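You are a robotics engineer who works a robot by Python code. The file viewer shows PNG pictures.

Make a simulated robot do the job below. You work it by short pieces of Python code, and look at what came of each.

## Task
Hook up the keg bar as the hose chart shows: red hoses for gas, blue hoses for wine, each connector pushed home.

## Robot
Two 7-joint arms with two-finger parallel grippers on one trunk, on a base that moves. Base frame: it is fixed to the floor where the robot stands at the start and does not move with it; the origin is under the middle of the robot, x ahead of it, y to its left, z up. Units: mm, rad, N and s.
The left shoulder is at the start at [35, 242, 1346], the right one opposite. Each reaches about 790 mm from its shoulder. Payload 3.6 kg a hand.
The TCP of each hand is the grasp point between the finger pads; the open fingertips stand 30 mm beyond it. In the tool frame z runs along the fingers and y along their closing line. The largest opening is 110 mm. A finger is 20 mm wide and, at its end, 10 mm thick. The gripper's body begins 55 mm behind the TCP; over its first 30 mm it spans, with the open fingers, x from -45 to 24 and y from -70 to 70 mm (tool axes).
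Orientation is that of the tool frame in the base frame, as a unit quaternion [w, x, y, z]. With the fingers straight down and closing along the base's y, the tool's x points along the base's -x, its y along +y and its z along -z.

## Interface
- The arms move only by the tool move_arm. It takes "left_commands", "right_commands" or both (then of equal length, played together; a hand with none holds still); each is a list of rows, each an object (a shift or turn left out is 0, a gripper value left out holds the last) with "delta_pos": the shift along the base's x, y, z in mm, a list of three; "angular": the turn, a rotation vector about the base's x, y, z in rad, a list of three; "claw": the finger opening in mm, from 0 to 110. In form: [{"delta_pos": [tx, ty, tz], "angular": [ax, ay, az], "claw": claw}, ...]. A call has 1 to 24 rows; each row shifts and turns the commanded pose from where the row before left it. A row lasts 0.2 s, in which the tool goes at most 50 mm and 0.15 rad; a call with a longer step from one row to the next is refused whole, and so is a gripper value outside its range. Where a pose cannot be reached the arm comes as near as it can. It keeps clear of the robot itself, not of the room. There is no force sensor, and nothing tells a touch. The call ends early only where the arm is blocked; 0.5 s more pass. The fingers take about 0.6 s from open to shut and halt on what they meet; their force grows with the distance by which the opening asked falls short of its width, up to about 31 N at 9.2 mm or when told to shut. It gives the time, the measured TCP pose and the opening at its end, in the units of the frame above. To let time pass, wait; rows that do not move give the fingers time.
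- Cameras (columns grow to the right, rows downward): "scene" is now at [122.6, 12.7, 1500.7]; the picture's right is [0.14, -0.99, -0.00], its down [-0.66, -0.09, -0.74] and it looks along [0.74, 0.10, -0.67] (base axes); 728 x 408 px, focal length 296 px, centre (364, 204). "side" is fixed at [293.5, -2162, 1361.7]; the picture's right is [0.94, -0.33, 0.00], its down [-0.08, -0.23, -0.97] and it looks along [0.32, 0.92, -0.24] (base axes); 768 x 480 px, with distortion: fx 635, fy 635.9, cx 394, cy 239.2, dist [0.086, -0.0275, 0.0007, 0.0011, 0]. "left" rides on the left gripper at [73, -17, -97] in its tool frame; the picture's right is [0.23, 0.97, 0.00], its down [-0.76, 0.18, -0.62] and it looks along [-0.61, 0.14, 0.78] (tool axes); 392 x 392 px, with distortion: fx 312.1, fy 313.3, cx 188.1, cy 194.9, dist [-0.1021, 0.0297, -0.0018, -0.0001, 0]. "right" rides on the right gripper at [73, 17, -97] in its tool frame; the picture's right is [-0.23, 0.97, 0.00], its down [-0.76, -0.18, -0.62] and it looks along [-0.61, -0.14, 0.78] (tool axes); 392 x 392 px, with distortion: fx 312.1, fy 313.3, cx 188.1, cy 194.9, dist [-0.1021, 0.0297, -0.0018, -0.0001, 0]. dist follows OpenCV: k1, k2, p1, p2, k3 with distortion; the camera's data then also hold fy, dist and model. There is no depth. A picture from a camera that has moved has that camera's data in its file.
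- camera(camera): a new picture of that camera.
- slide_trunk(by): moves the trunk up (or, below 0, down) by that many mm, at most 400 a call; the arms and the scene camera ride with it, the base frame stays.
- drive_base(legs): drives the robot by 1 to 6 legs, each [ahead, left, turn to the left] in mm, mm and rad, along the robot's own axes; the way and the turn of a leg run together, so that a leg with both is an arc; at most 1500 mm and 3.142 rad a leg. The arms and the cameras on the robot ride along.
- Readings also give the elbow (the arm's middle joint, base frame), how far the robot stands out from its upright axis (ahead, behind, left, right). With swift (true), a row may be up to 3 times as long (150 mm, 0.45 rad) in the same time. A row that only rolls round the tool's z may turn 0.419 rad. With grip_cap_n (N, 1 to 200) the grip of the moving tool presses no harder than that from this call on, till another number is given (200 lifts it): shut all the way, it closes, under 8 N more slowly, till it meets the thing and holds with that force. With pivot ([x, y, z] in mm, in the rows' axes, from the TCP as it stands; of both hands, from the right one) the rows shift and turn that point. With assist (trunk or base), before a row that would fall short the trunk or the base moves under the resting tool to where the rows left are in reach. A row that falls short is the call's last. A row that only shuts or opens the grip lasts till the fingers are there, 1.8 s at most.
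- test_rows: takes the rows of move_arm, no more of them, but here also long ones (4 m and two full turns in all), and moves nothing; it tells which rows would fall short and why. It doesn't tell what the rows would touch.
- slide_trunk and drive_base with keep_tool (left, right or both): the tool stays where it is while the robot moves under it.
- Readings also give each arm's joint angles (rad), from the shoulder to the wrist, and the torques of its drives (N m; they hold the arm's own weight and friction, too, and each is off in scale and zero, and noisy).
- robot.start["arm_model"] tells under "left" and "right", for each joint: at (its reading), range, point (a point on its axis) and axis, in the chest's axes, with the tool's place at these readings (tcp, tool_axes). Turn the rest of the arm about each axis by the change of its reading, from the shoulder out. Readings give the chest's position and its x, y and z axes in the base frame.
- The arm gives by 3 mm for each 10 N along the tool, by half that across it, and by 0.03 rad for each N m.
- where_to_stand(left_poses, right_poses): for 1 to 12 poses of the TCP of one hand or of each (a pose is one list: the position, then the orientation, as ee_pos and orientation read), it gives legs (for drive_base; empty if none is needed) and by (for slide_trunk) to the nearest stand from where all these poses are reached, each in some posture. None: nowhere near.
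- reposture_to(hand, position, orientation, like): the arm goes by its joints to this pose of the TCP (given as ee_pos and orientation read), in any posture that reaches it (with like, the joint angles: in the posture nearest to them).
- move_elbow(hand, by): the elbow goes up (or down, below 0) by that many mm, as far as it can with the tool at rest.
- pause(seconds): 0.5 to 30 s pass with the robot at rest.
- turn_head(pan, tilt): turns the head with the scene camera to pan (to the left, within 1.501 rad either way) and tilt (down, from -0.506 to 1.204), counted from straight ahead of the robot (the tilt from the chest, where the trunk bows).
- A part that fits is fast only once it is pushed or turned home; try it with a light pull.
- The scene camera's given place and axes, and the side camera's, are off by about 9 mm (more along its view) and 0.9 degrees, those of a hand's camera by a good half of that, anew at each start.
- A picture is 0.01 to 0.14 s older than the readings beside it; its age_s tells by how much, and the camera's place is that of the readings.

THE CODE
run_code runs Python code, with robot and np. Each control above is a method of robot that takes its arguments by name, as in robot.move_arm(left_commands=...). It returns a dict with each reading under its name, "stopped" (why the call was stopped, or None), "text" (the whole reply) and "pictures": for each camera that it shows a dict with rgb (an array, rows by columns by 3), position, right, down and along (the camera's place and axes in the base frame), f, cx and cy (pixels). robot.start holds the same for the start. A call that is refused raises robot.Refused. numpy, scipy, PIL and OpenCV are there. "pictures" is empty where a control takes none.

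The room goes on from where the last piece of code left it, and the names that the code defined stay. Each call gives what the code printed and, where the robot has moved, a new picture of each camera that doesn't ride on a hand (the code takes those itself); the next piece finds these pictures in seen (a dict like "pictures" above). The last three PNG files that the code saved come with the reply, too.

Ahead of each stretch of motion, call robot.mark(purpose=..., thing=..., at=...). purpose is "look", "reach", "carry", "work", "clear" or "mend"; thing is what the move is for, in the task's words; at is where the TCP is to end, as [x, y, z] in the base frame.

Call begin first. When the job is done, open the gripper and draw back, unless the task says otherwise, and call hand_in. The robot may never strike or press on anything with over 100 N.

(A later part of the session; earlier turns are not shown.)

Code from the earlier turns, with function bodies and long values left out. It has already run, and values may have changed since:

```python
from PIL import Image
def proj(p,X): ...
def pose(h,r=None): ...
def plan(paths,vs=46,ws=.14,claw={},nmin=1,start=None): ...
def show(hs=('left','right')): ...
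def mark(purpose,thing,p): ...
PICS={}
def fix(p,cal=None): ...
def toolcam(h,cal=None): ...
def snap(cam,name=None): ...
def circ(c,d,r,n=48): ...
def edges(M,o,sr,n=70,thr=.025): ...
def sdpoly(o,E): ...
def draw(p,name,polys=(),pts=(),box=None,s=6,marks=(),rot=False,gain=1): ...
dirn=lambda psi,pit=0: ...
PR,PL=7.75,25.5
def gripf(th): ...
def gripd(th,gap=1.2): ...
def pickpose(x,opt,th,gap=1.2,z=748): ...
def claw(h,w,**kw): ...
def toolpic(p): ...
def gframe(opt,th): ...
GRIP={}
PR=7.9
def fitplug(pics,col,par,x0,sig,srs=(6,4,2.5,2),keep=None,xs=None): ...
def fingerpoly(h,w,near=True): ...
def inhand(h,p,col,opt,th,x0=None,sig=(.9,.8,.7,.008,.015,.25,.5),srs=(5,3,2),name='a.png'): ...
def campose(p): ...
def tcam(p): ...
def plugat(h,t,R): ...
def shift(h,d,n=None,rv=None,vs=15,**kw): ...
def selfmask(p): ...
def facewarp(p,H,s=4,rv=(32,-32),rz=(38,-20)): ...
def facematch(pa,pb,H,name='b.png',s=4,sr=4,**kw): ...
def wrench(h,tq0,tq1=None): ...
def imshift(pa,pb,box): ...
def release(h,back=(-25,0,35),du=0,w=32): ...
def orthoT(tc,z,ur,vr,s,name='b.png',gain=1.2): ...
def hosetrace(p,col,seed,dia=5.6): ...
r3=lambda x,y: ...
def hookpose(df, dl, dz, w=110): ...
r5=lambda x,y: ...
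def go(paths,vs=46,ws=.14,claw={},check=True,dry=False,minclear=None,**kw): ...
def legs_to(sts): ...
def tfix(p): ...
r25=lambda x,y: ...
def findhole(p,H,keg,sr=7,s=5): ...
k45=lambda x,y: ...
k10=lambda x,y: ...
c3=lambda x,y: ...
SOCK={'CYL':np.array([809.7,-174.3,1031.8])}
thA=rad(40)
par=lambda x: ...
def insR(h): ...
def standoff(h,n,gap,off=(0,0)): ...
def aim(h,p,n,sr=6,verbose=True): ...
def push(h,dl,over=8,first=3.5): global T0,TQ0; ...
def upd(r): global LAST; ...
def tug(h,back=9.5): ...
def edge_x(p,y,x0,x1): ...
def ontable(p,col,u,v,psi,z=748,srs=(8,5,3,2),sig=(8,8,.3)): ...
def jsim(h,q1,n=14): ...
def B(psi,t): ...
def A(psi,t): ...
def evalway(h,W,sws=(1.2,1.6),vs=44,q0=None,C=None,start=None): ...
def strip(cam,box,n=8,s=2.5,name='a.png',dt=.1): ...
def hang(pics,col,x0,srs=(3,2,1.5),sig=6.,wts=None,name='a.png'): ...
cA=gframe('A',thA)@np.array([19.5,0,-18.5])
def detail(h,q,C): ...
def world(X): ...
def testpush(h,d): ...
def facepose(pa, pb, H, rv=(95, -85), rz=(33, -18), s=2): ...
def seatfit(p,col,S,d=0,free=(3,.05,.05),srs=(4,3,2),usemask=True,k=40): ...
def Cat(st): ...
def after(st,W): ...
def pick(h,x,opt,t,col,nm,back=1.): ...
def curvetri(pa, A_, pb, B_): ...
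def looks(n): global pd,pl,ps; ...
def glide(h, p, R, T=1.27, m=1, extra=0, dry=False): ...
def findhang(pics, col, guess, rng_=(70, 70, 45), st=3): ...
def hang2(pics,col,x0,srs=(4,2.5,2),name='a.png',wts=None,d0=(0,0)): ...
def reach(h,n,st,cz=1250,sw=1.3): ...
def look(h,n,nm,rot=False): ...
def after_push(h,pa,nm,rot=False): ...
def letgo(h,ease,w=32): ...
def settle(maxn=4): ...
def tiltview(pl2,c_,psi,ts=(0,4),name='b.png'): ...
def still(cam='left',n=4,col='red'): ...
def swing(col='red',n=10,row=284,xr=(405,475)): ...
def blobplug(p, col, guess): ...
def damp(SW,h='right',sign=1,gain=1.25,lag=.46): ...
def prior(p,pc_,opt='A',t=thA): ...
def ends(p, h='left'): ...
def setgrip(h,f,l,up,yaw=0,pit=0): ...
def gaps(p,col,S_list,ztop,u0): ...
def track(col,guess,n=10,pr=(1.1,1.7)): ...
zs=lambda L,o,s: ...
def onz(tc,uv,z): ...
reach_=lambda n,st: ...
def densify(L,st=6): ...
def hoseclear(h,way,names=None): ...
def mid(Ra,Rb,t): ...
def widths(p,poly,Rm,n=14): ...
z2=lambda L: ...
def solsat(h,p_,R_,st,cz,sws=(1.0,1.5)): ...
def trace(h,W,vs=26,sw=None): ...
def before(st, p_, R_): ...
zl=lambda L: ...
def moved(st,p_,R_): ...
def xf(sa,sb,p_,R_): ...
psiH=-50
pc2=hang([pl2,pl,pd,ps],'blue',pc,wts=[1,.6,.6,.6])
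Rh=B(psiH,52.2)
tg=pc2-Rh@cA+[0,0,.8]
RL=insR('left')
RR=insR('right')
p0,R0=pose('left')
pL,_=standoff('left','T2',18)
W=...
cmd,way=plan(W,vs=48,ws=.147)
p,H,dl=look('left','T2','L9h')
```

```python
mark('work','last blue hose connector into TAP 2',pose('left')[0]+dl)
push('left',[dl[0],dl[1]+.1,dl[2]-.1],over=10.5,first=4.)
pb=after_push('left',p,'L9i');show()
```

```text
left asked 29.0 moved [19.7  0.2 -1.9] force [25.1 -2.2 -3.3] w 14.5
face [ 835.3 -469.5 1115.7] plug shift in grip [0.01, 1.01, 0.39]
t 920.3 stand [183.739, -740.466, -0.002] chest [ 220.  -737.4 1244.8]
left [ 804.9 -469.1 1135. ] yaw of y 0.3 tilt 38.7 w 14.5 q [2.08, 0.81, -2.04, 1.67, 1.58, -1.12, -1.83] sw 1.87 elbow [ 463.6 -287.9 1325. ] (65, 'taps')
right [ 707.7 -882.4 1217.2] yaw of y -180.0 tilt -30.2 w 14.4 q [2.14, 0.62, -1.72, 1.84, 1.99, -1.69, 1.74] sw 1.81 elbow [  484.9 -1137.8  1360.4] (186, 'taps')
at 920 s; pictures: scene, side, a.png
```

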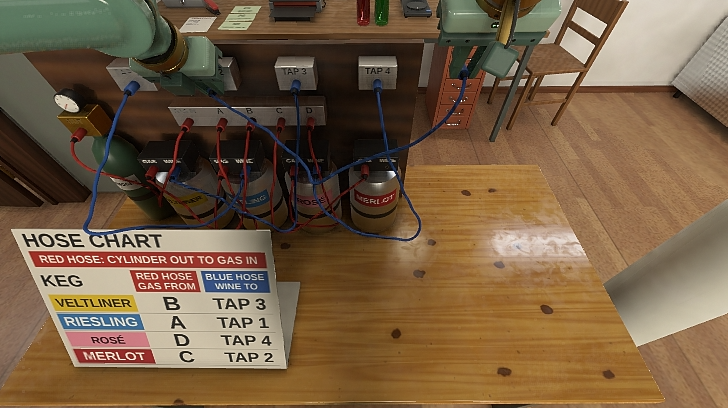

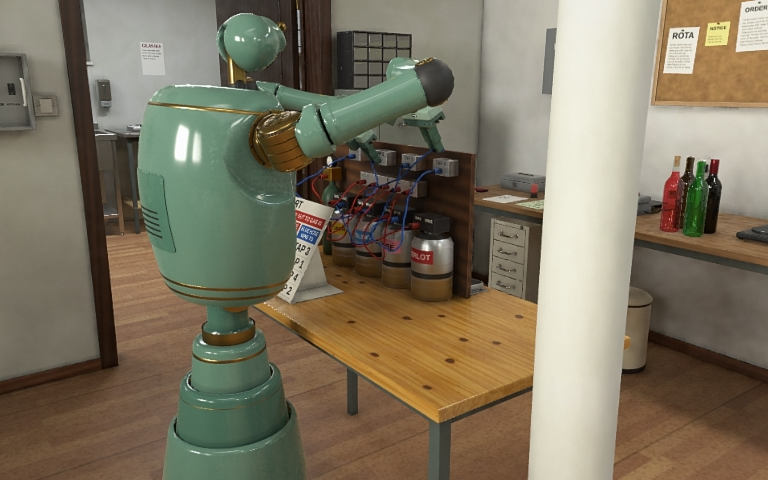

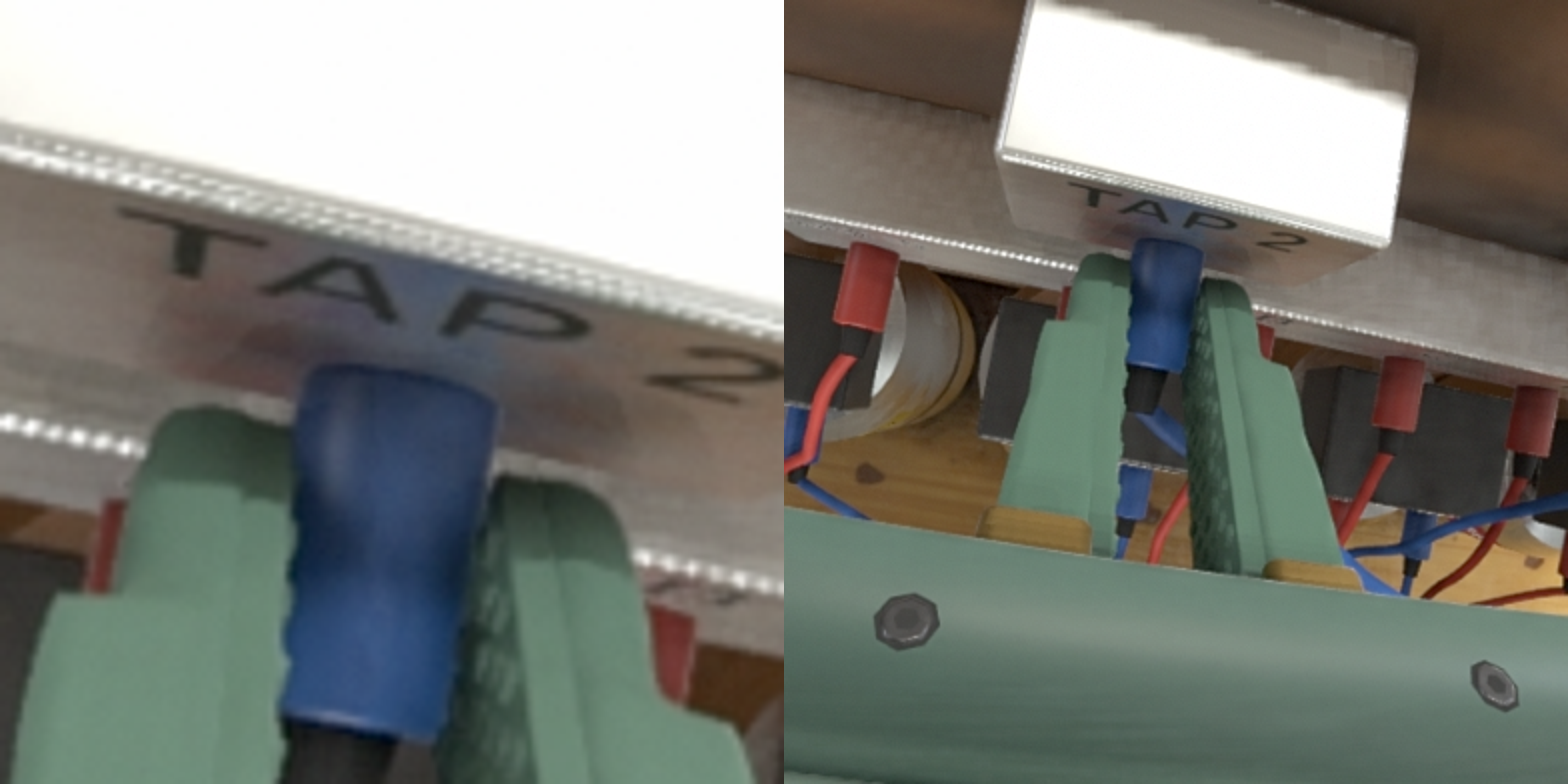

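```python
mark('clear','last blue hose connector in TAP 2',(730,-560,1235))
letgo('left',9.5,w=32)
p=snap('left','L9j');r=seatfit(p,'blue',SOCK['T2'],free=(3,1.5,.05));print(r[:2])
p0=pose('left')[0];RL0=A(0,40);RR=insR('right')
pR,_=standoff('right','W4',28,(7,-1));print(pR)
pS=pR+[0,-103,6]
W={'left':[(p0+[-28,0,36],RL0),(p0+[-55,-30,80],RL0),((730,-560,1235),RL0)],'right':[((714,-890,1100),RR),(pS,RR)]}
cmd,way=plan(W,vs=30);print(hoseclear('right',way['right'])['W3T4'])
mark('carry','last blue hose connector to MERLOT keg WINE',pR)
go(W,vs=30);show()
pl=snap('left','L9k');draw(pl,'b.png',s=2.6,gain=1.3);pr=snap('right','R9h');draw(pr,'a.png',s=2.5,gain=1.4,rot=True);pd=snap('side');draw(pd,'c.png',box=(340,130,480,280),s=7,gain=1.3);
```

```text
left open 32.0 [ 806.3 -467.9 1133.8]
(array([-0.2, -1. ,  0. ]), 0.6034091588409218)
[ 715.6 -784.8  981.6]
(19, 9, [671.0, -828.0, 1037.0], np.float64(10.0))
left rows 9 bad [] clear (62, 'taps', 0) maxdq 0.07 q [2.26, 0.73, -1.86, 1.92, 1.8, -1.51, -1.46] elbow [ 460.6 -310.8 1375.7]
right rows 9 bad [] clear (88, 'keg', 9) maxdq 0.08 q [1.7, 0.63, -1.9, 1.89, 1.33, -1.37, 1.85] elbow [  511.8 -1141.1  1240.2]
arm-arm 240
left at [ 729.6 -558.9 1234.4] err [-0.4  1.1 -0.6] rot err [ 0.1 -0.   0.2] w 32.0
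right at [ 716.1 -888.8  987.3] err [ 0.5 -1.  -0.3] rot err [ 0.1 -0.1  0. ] w 14.4
t 923.4 stand [183.96, -740.432, -0.004] chest [ 223.6 -737.9 1249.6]
left [ 729.6 -558.9 1234.4] yaw of y 0.2 tilt 40.0 w 32.0 q [2.34, 0.7, -1.98, 1.93, 1.79, -1.41, -1.47] sw 1.96 elbow [ 449.8 -318.3 1399.4] (187, 'taps')
right [ 716.1 -888.8  987.3] yaw of y -180.0 tilt -30.1 w 14.4 q [1.65, 0.63, -1.86, 1.88, 1.31, -1.39, 1.84] sw 1.77 elbow [  506.5 -1143.3  1233.6] (88, 'keg')
at 924 s; pictures: scene, side, b.png, a.png, c.png
```

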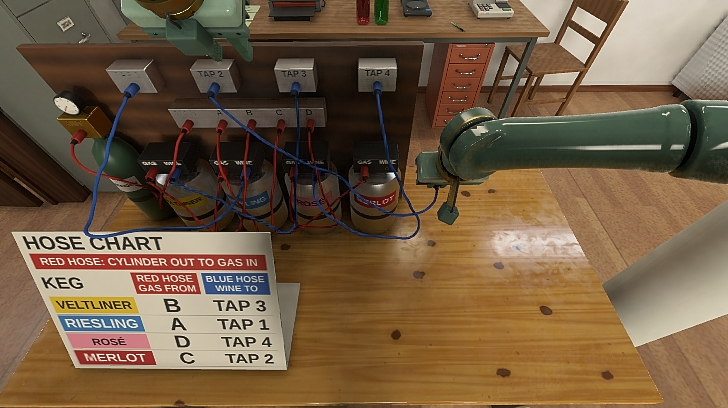

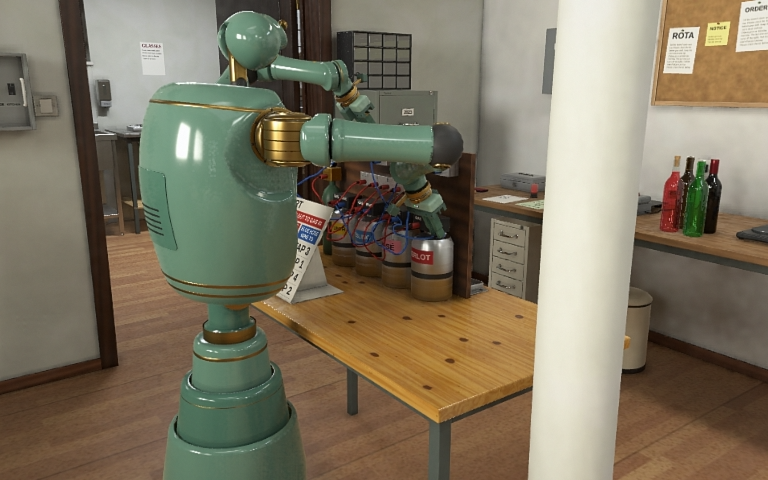

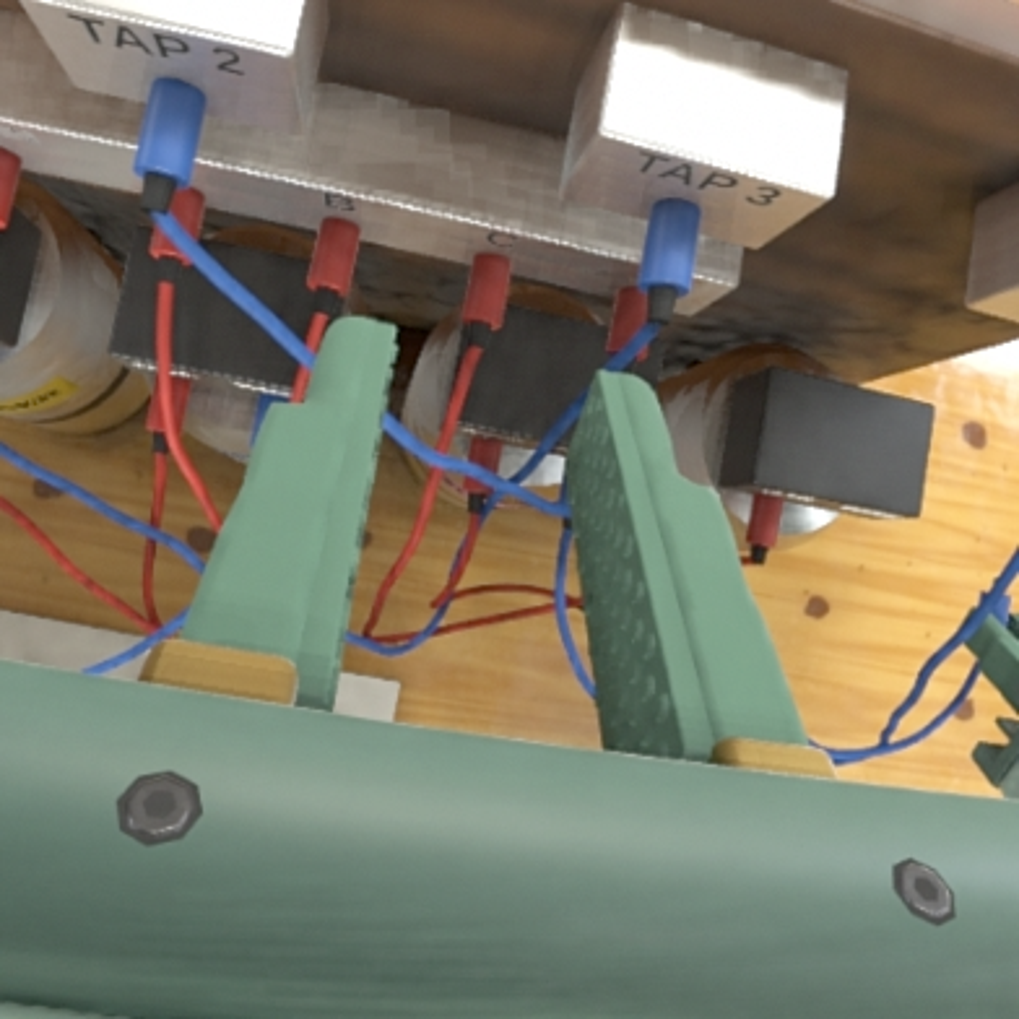

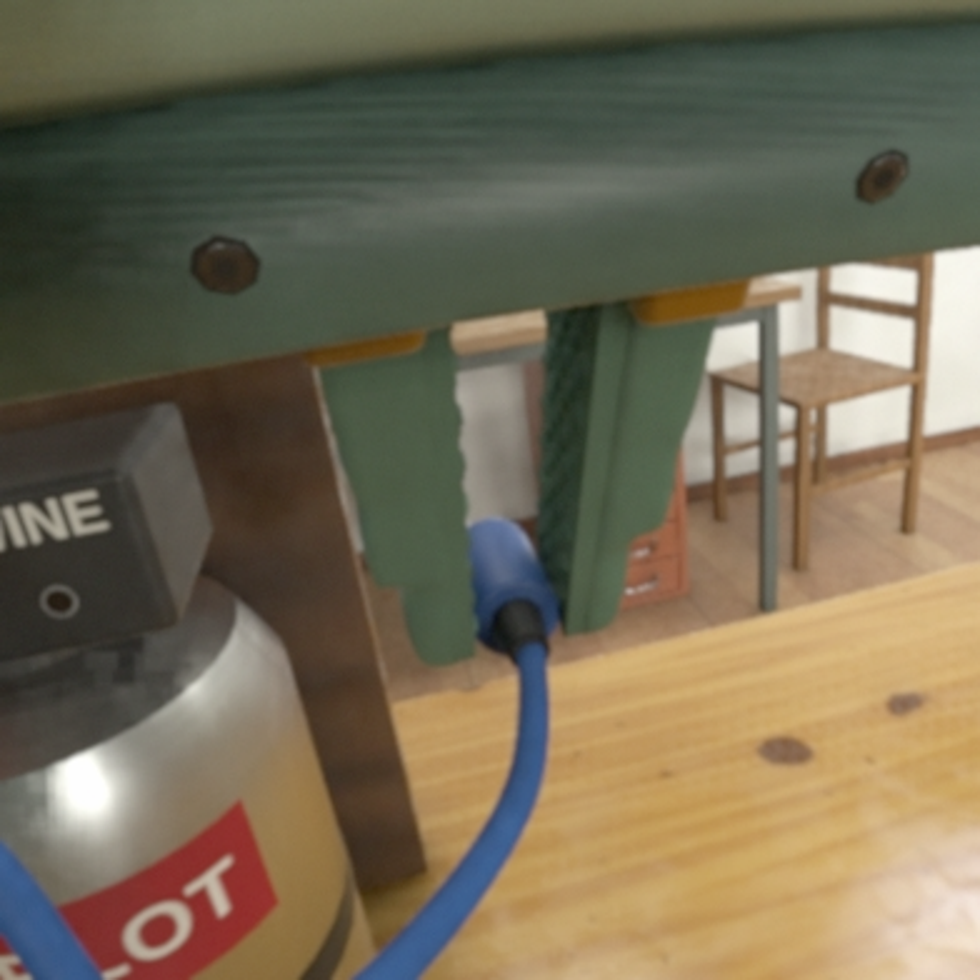

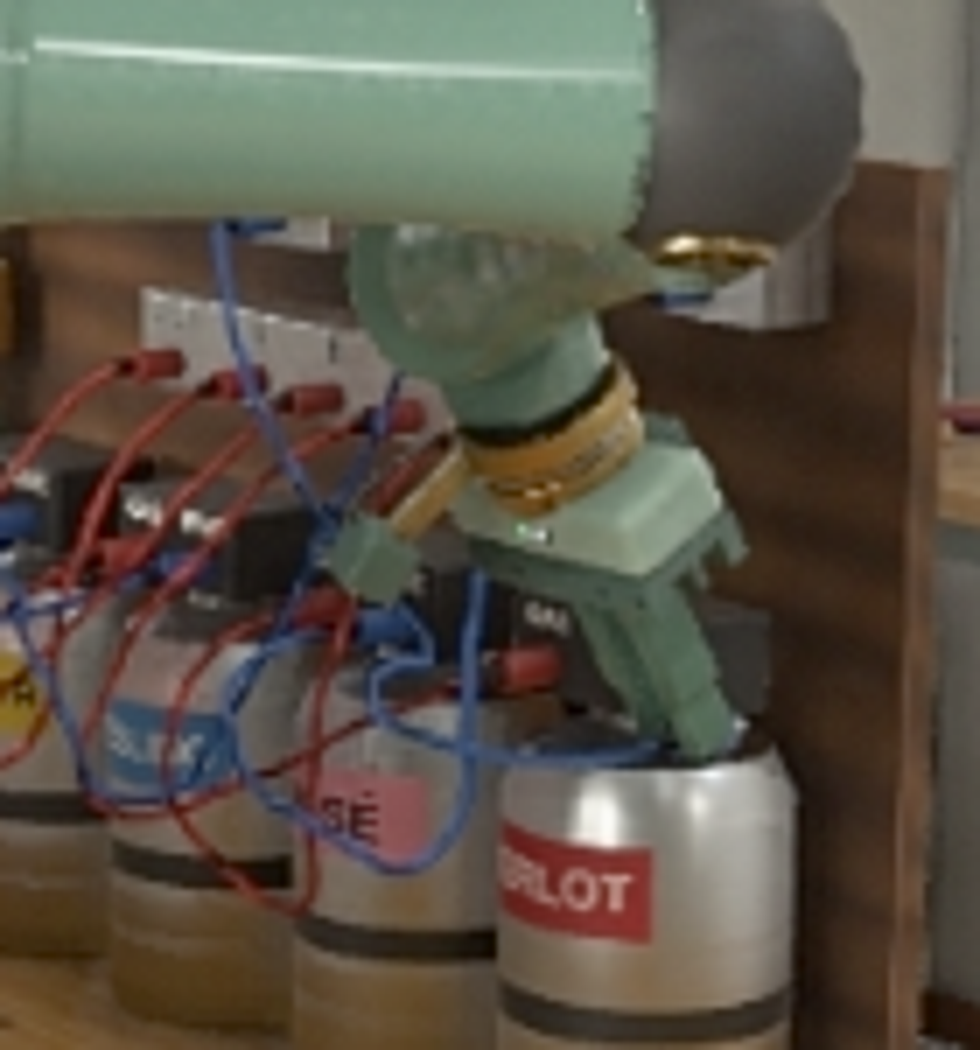

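```python
go({'right':[(pR,RR)]},vs=18)
pa=snap('right','R9i');H,dl,m,sc=aim('right',pa,'W4');draw(pa,'a.png',marks=[m],s=2.5,gain=1.6,rot=True)
pl=snap('left','L9l');draw(pl,'b.png',box=(230,100,392,330),s=5,gain=1.3);ps=snap('scene');draw(ps,'c.png',box=(270,50,450,250),s=5,gain=1.3);show()
```

```text
right rows 7 bad [] clear (77, 'keg', 6) maxdq 0.05 q [1.62, 0.32, -1.83, 1.71, 1.37, -1.49, 2.0] elbow [  545.5 -1053.1  1224.5]
arm-arm 155
right at [ 715.7 -785.9  981.6] err [ 0.1 -1.1  0. ] rot err [ 0.1 -0.1  0. ] w 14.4
W4 hole [ 774.7 -792.5  958.8] map [ 774.5 -792.   958.4] score 0.82 plug face [ 745.9 -786.   957.7] dir [1.0, 0.0, 0.0] delta [28.8 -6.5  1.1]
t 925.7 stand [184.055, -740.462, -0.004] chest [ 225.  -737.5 1246.3]
left [ 729.2 -558.8 1234.4] yaw of y 0.2 tilt 40.0 w 32.0 q [2.37, 0.7, -2.0, 1.93, 1.8, -1.39, -1.48] sw 1.98 elbow [ 451.6 -314.8 1399. ] (186, 'taps')
right [ 715.7 -785.9  981.6] yaw of y -180.0 tilt -30.1 w 14.4 q [1.64, 0.32, -1.85, 1.72, 1.38, -1.48, 2.0] sw 1.80 elbow [  544.7 -1052.4  1227. ] (77, 'keg')
at 926 s; pictures: scene, side, a.png, b.png, c.png
```

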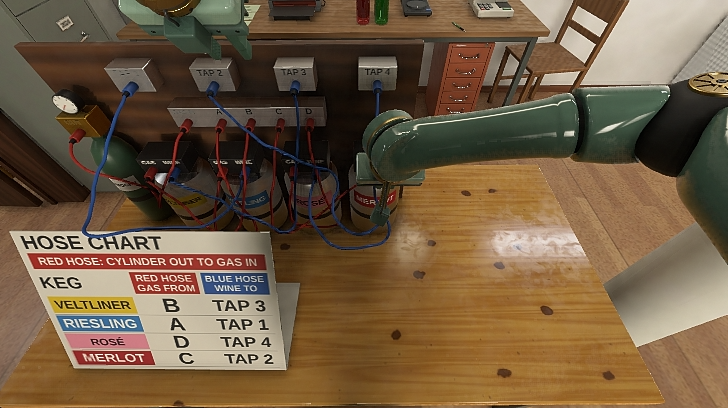

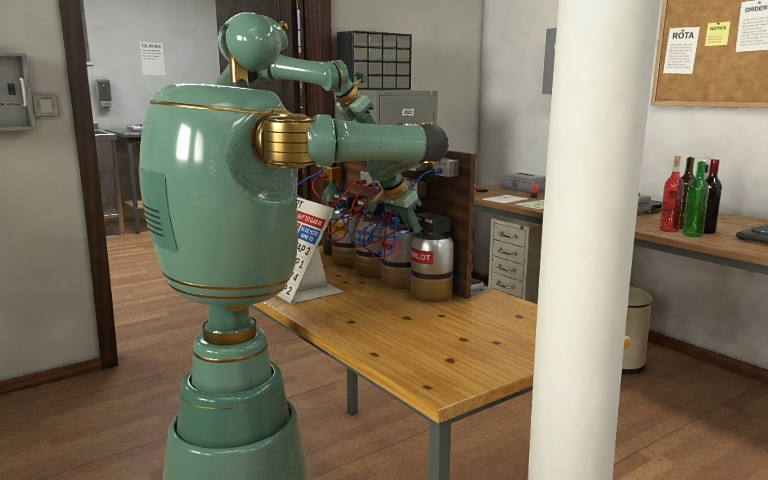

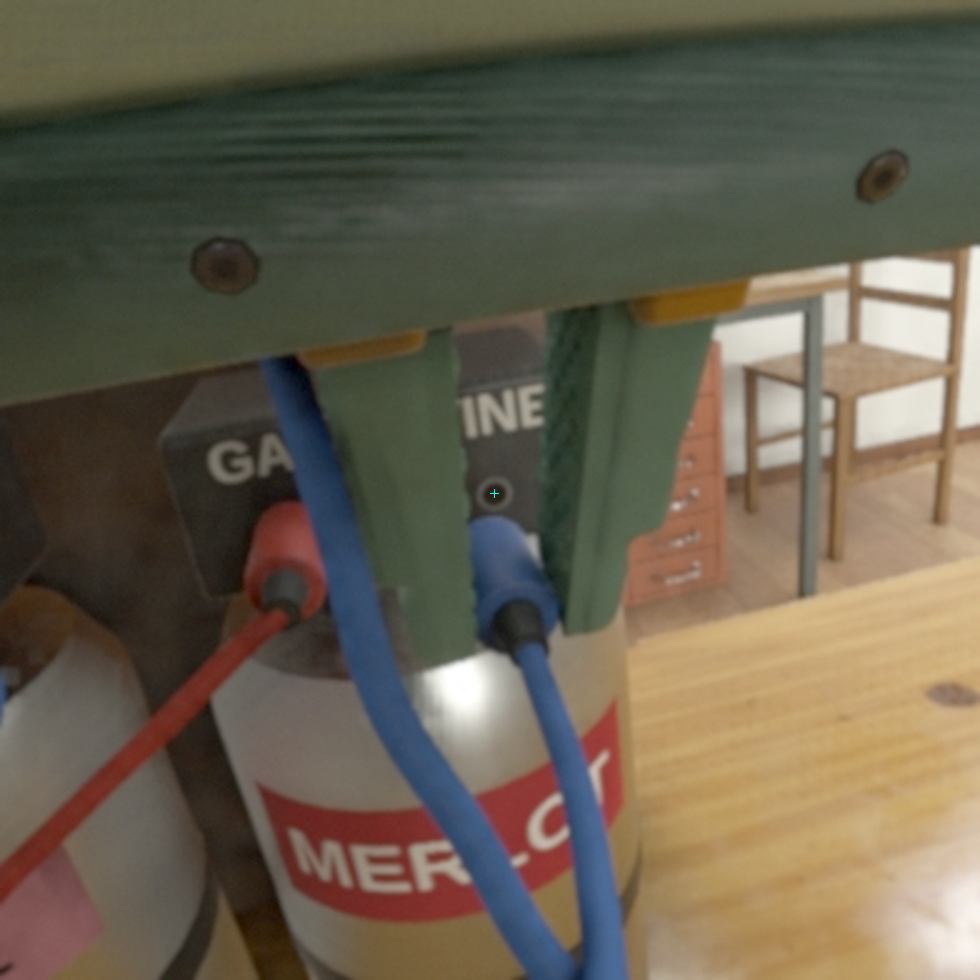

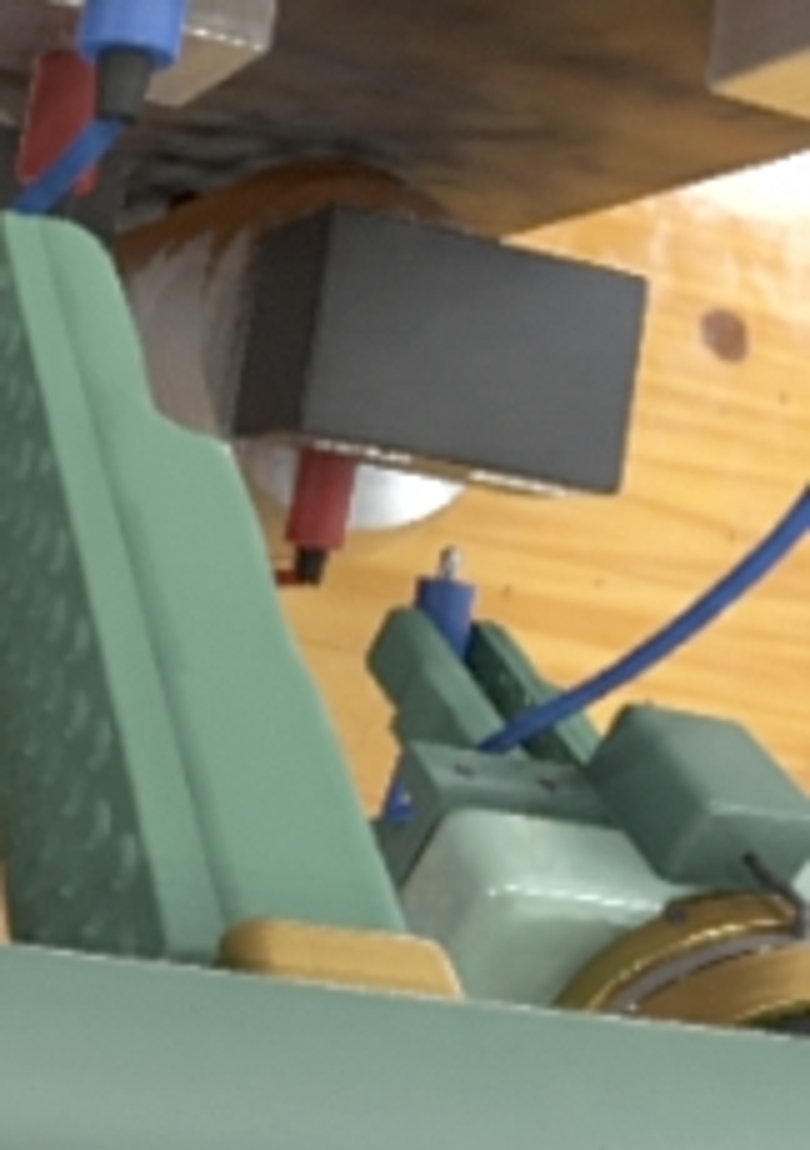

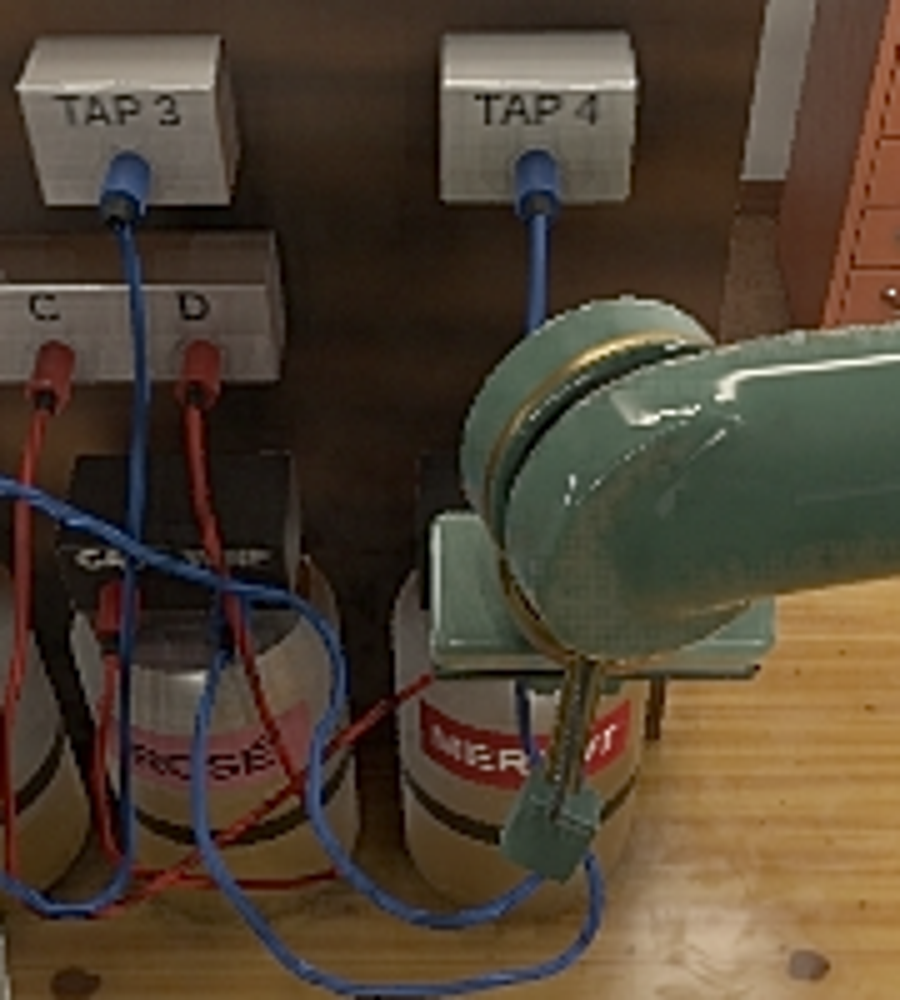

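```python
c2=proj(toolcam('right'),GRIP['right']['c']).astype(int);print(imshift(PICS['R9b'],pa,(c2[0]-14,c2[1]-26,c2[0]+10,c2[1]+10)))
mark('work','last blue hose connector into MERLOT keg WINE',pose('right')[0]+dl)
shift('right',dl-[15.5,0,0],n=2)
pb=snap('right','R9j');dd,cc=facematch(pa,pb,H);f,d=plugat('right',*campose(pb));print('match',dd,cc,'face',f,d,'delta',H+dd-f);testpush('right',25)
q=toolpic(pb);tcq=fix(q);c,d=GRIP['right']['c'],GRIP['right']['d'];ov=[proj(tcq,circ(c-d*PL/2,d,PR)),proj(tcq,circ(c+d*PL/2,d,PR)),proj(tcq,circ(c-d*(PL/2+10),d,3.4))];bx=(c2[0]-32,c2[1]-48,c2[0]+32,c2[1]+40)
Image.fromarray(np.hstack([draw(PICS[k],None,ov,box=bx,s=8,gain=1.7) for k in('R9b','R9h','R9j')])).save('a.png')
```

```text
[-1.79, -1.61, 0.69]
right asked [13.3 -6.5  1.1] moved [12.6 -6.1  1.7] at [ 728.3 -792.   983.3] w 14.4
match [0.  0.  0.6] 0.9625861906926655 face [ 759.4 -792.2  959.9] [1. 0. 0.] delta [15.3 -0.2 -0.5]
every row is in reach
at 927 s; pictures: scene, side, b.png, a.png
```

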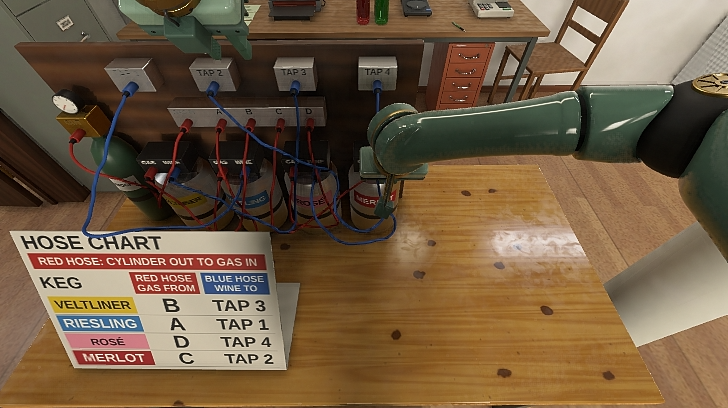

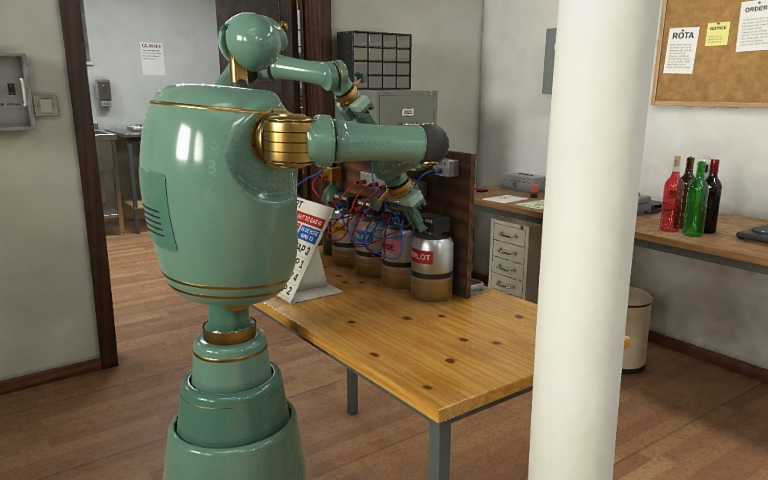

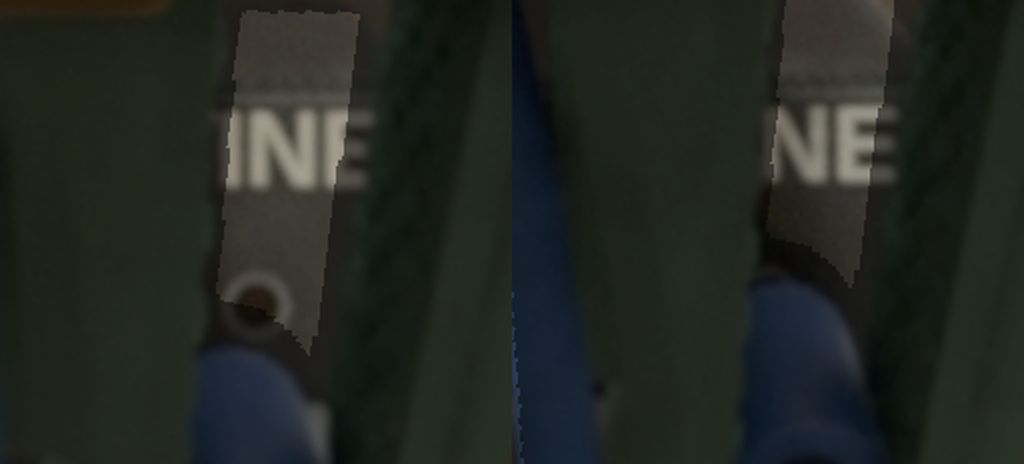

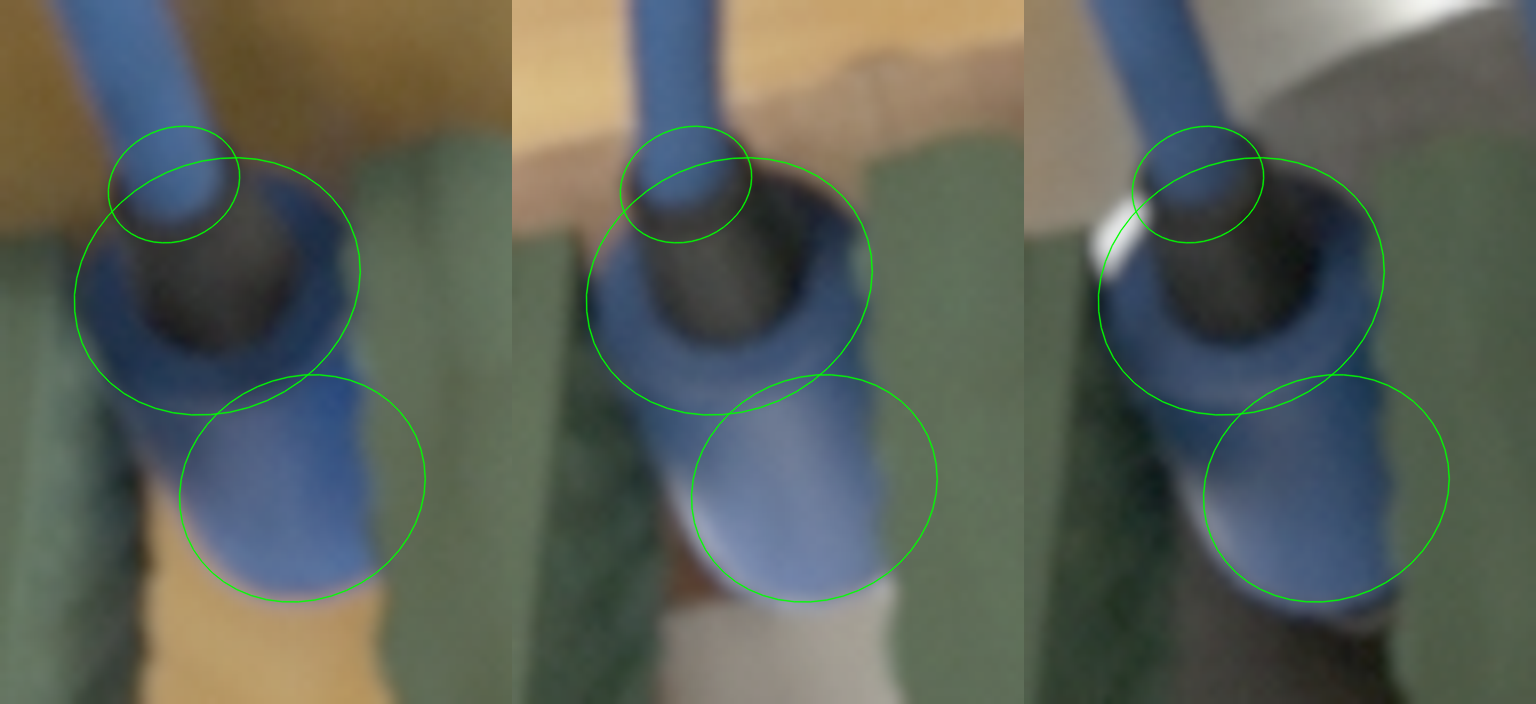

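```python
dl=H+dd-f
push('right',[dl[0]+.5,dl[1],dl[2]-.3],over=9.5,first=3.5)
pc_=after_push('right',pb,'R9k',rot=True);show()
pl=snap('left','L9m');m=proj(tcam(pl),SOCK['W4']);draw(pl,'b.png',box=(m[0]-50,m[1]-40,m[0]+50,m[1]+60),s=9,gain=1.3);
```

```text
right asked 25.3 moved [17.  -0.1 -0.2] force [21.   3.4  0.2] w 14.1
face [ 774.7 -792.5  958. ] plug shift in grip [-0.46, -0.67, 0.84]
t 928.1 stand [183.739, -740.466, -0.004] chest [ 220.6 -738.7 1247.6]
left [ 726.6 -559.6 1236.2] yaw of y 0.1 tilt 40.3 w 32.0 q [2.37, 0.7, -2.0, 1.93, 1.8, -1.39, -1.48] sw 1.98 elbow [ 451.6 -314.8 1399. ] (191, 'taps')
right [ 745.3 -792.1  983.1] yaw of y -180.0 tilt -28.6 w 14.1 q [1.63, 0.31, -1.82, 1.58, 1.42, -1.42, 1.84] sw 1.78 elbow [  544.8 -1047.5  1225.6] (63, 'keg')
at 928 s; pictures: scene, side, a.png, b.png
```

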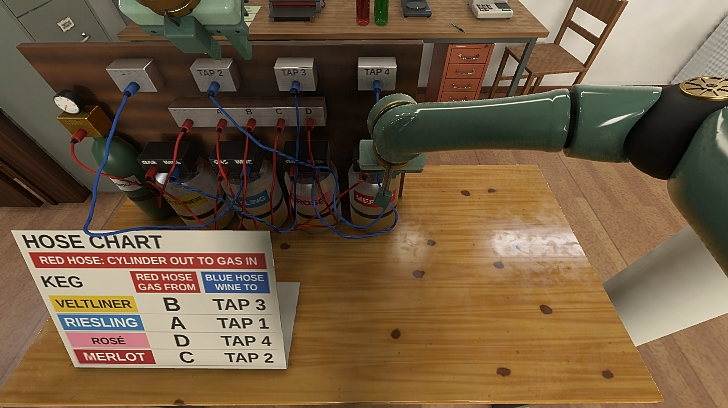

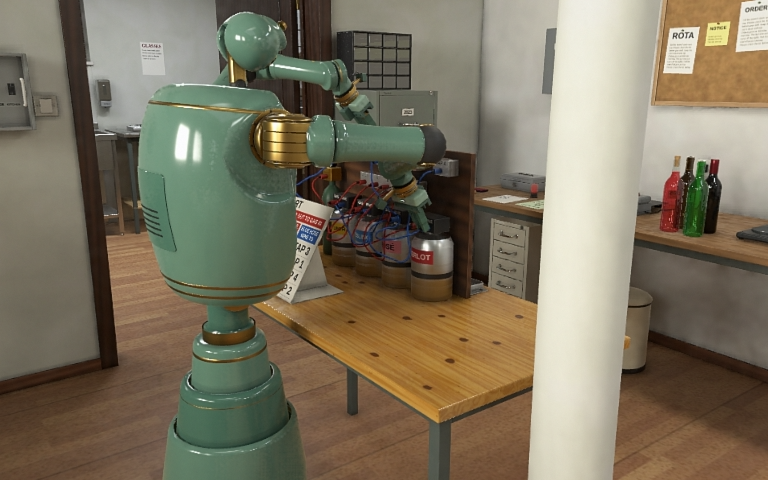

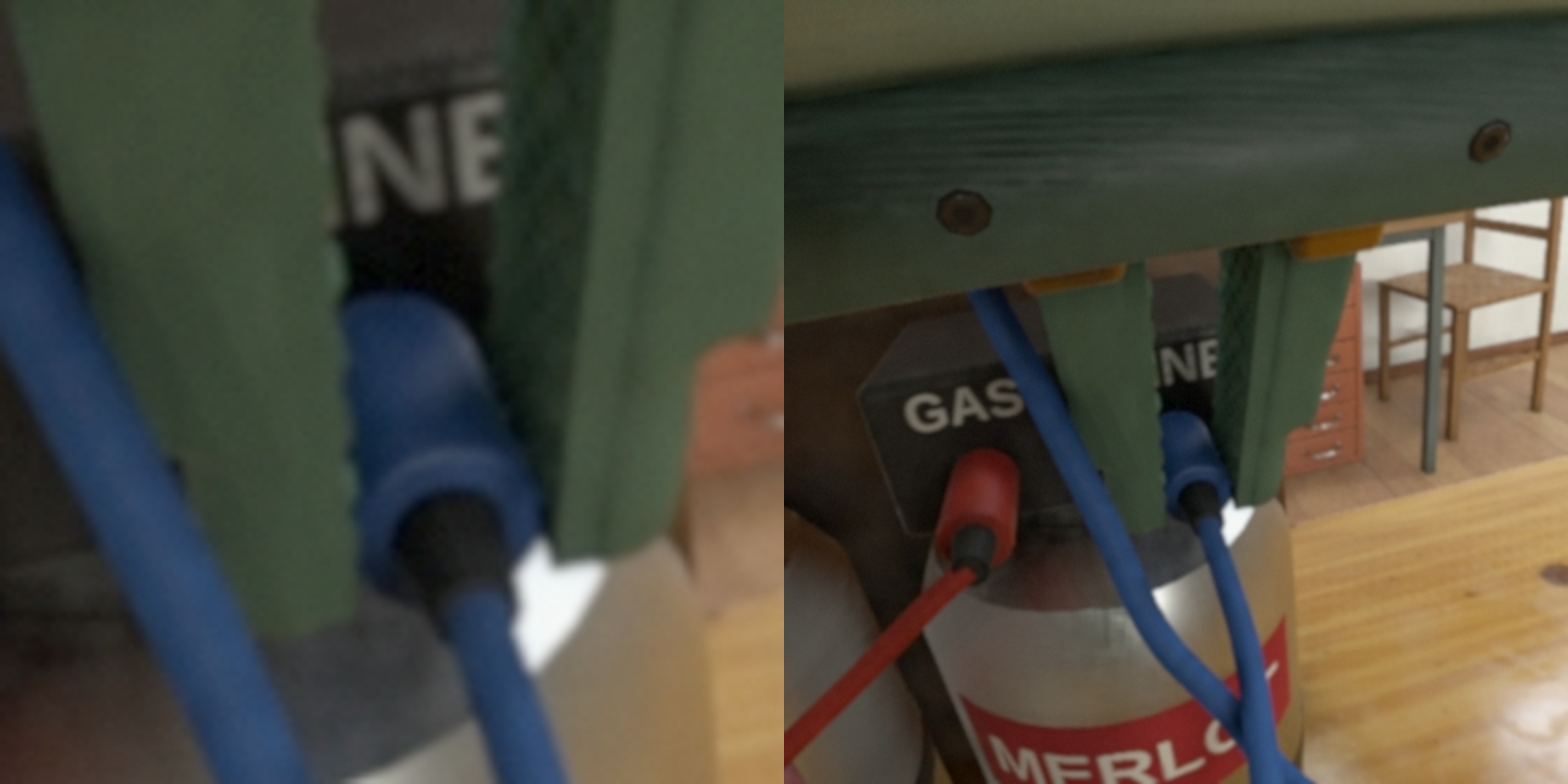

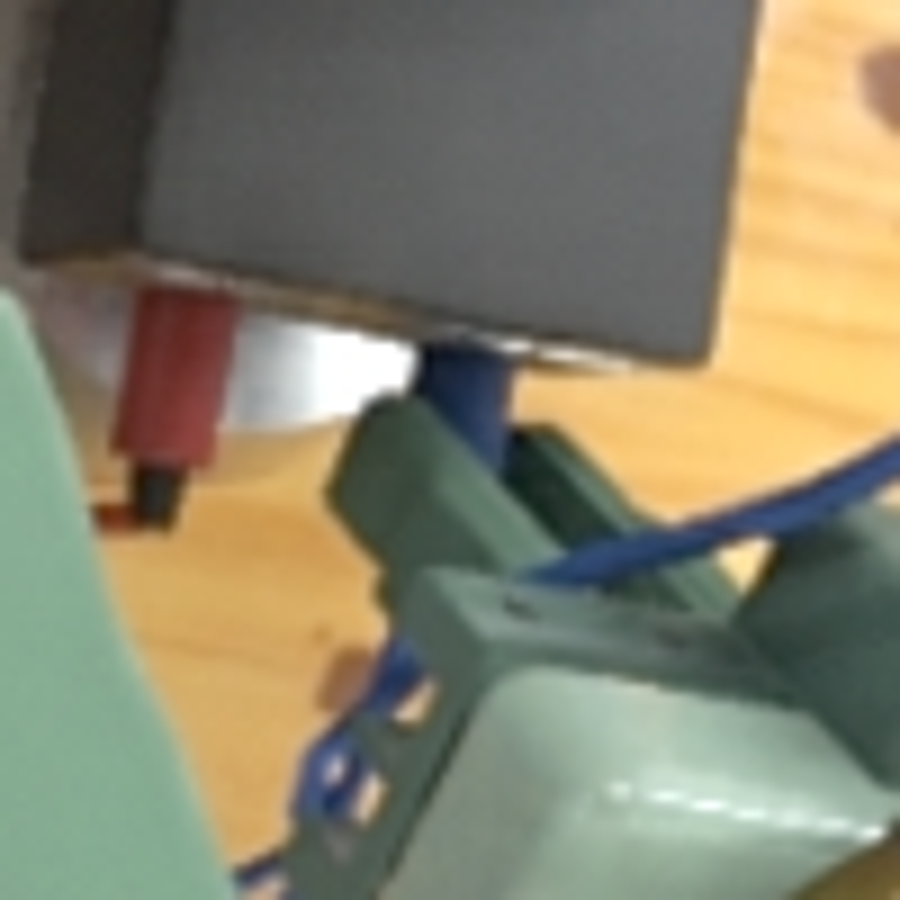

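```python
mark('clear','last blue hose connector in MERLOT keg WINE',(640,-940,1190))
letgo('right',8,w=27)
pr=snap('right','R9l');r=seatfit(pr,'blue',SOCK['W4'],free=(3,1,1));r0=seatfit(pr,'red',SOCK['G4'],free=(3,1,1));print(r[:2],r0[:2])
p0=pose('right')[0];RB=B(0,30)
go({'right':[(p0+[-13,-1,34],RB),(p0+[-24,-50,62],RB),(p0+[-45,-115,115],RB),((650,-950,1185),B(10,30))]},vs=30)
upd(robot.pause(seconds=2))
pl=snap('left','L9n');ps=snap('scene','S9n');pd=snap('side','D9n')
draw(pl,'b.png',s=2.6,gain=1.3);draw(ps,'a.png',box=(40,45,440,265),s=3.8,gain=1.4);draw(pd,'c.png',box=(300,135,480,275),s=7,gain=1.3);show()
```

```text
right open 26.9 [ 745.7 -791.3  983.2]
(array([0.8, 0.1, 0.2]), 0.6547213776638312) (array([-1.3, -0.9,  0.7]), 0.5419698982104636)
right rows 11 bad [] clear (62, 'keg', 0) maxdq 0.11 q [2.27, 0.95, -1.9, 2.18, 1.92, -1.47, 1.49] elbow [  414.6 -1218.7  1353.3]
arm-arm 146
right at [ 650.3 -950.4 1185.9] err [ 0.3 -0.4  0.9] rot err [0. 0. 0.] w 27.5
t 933.7 stand [184.055, -740.462, -0.004] chest [ 223.5 -738.5 1247.8]
left [ 729.8 -559.8 1234.8] yaw of y -0.0 tilt 39.9 w 32.0 q [2.37, 0.7, -2.0, 1.93, 1.8, -1.38, -1.48] sw 1.98 elbow [ 449.6 -315.2 1401.2] (187, 'taps')
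right [ 650.7 -950.3 1185.4] yaw of y -170.0 tilt -29.9 w 27.5 q [2.08, 0.98, -1.67, 2.18, 1.93, -1.63, 1.54] sw 1.65 elbow [  424.2 -1223.1  1323.6] (147, 'pillar')
at 934 s; pictures: scene, side, b.png, a.png, c.png
```

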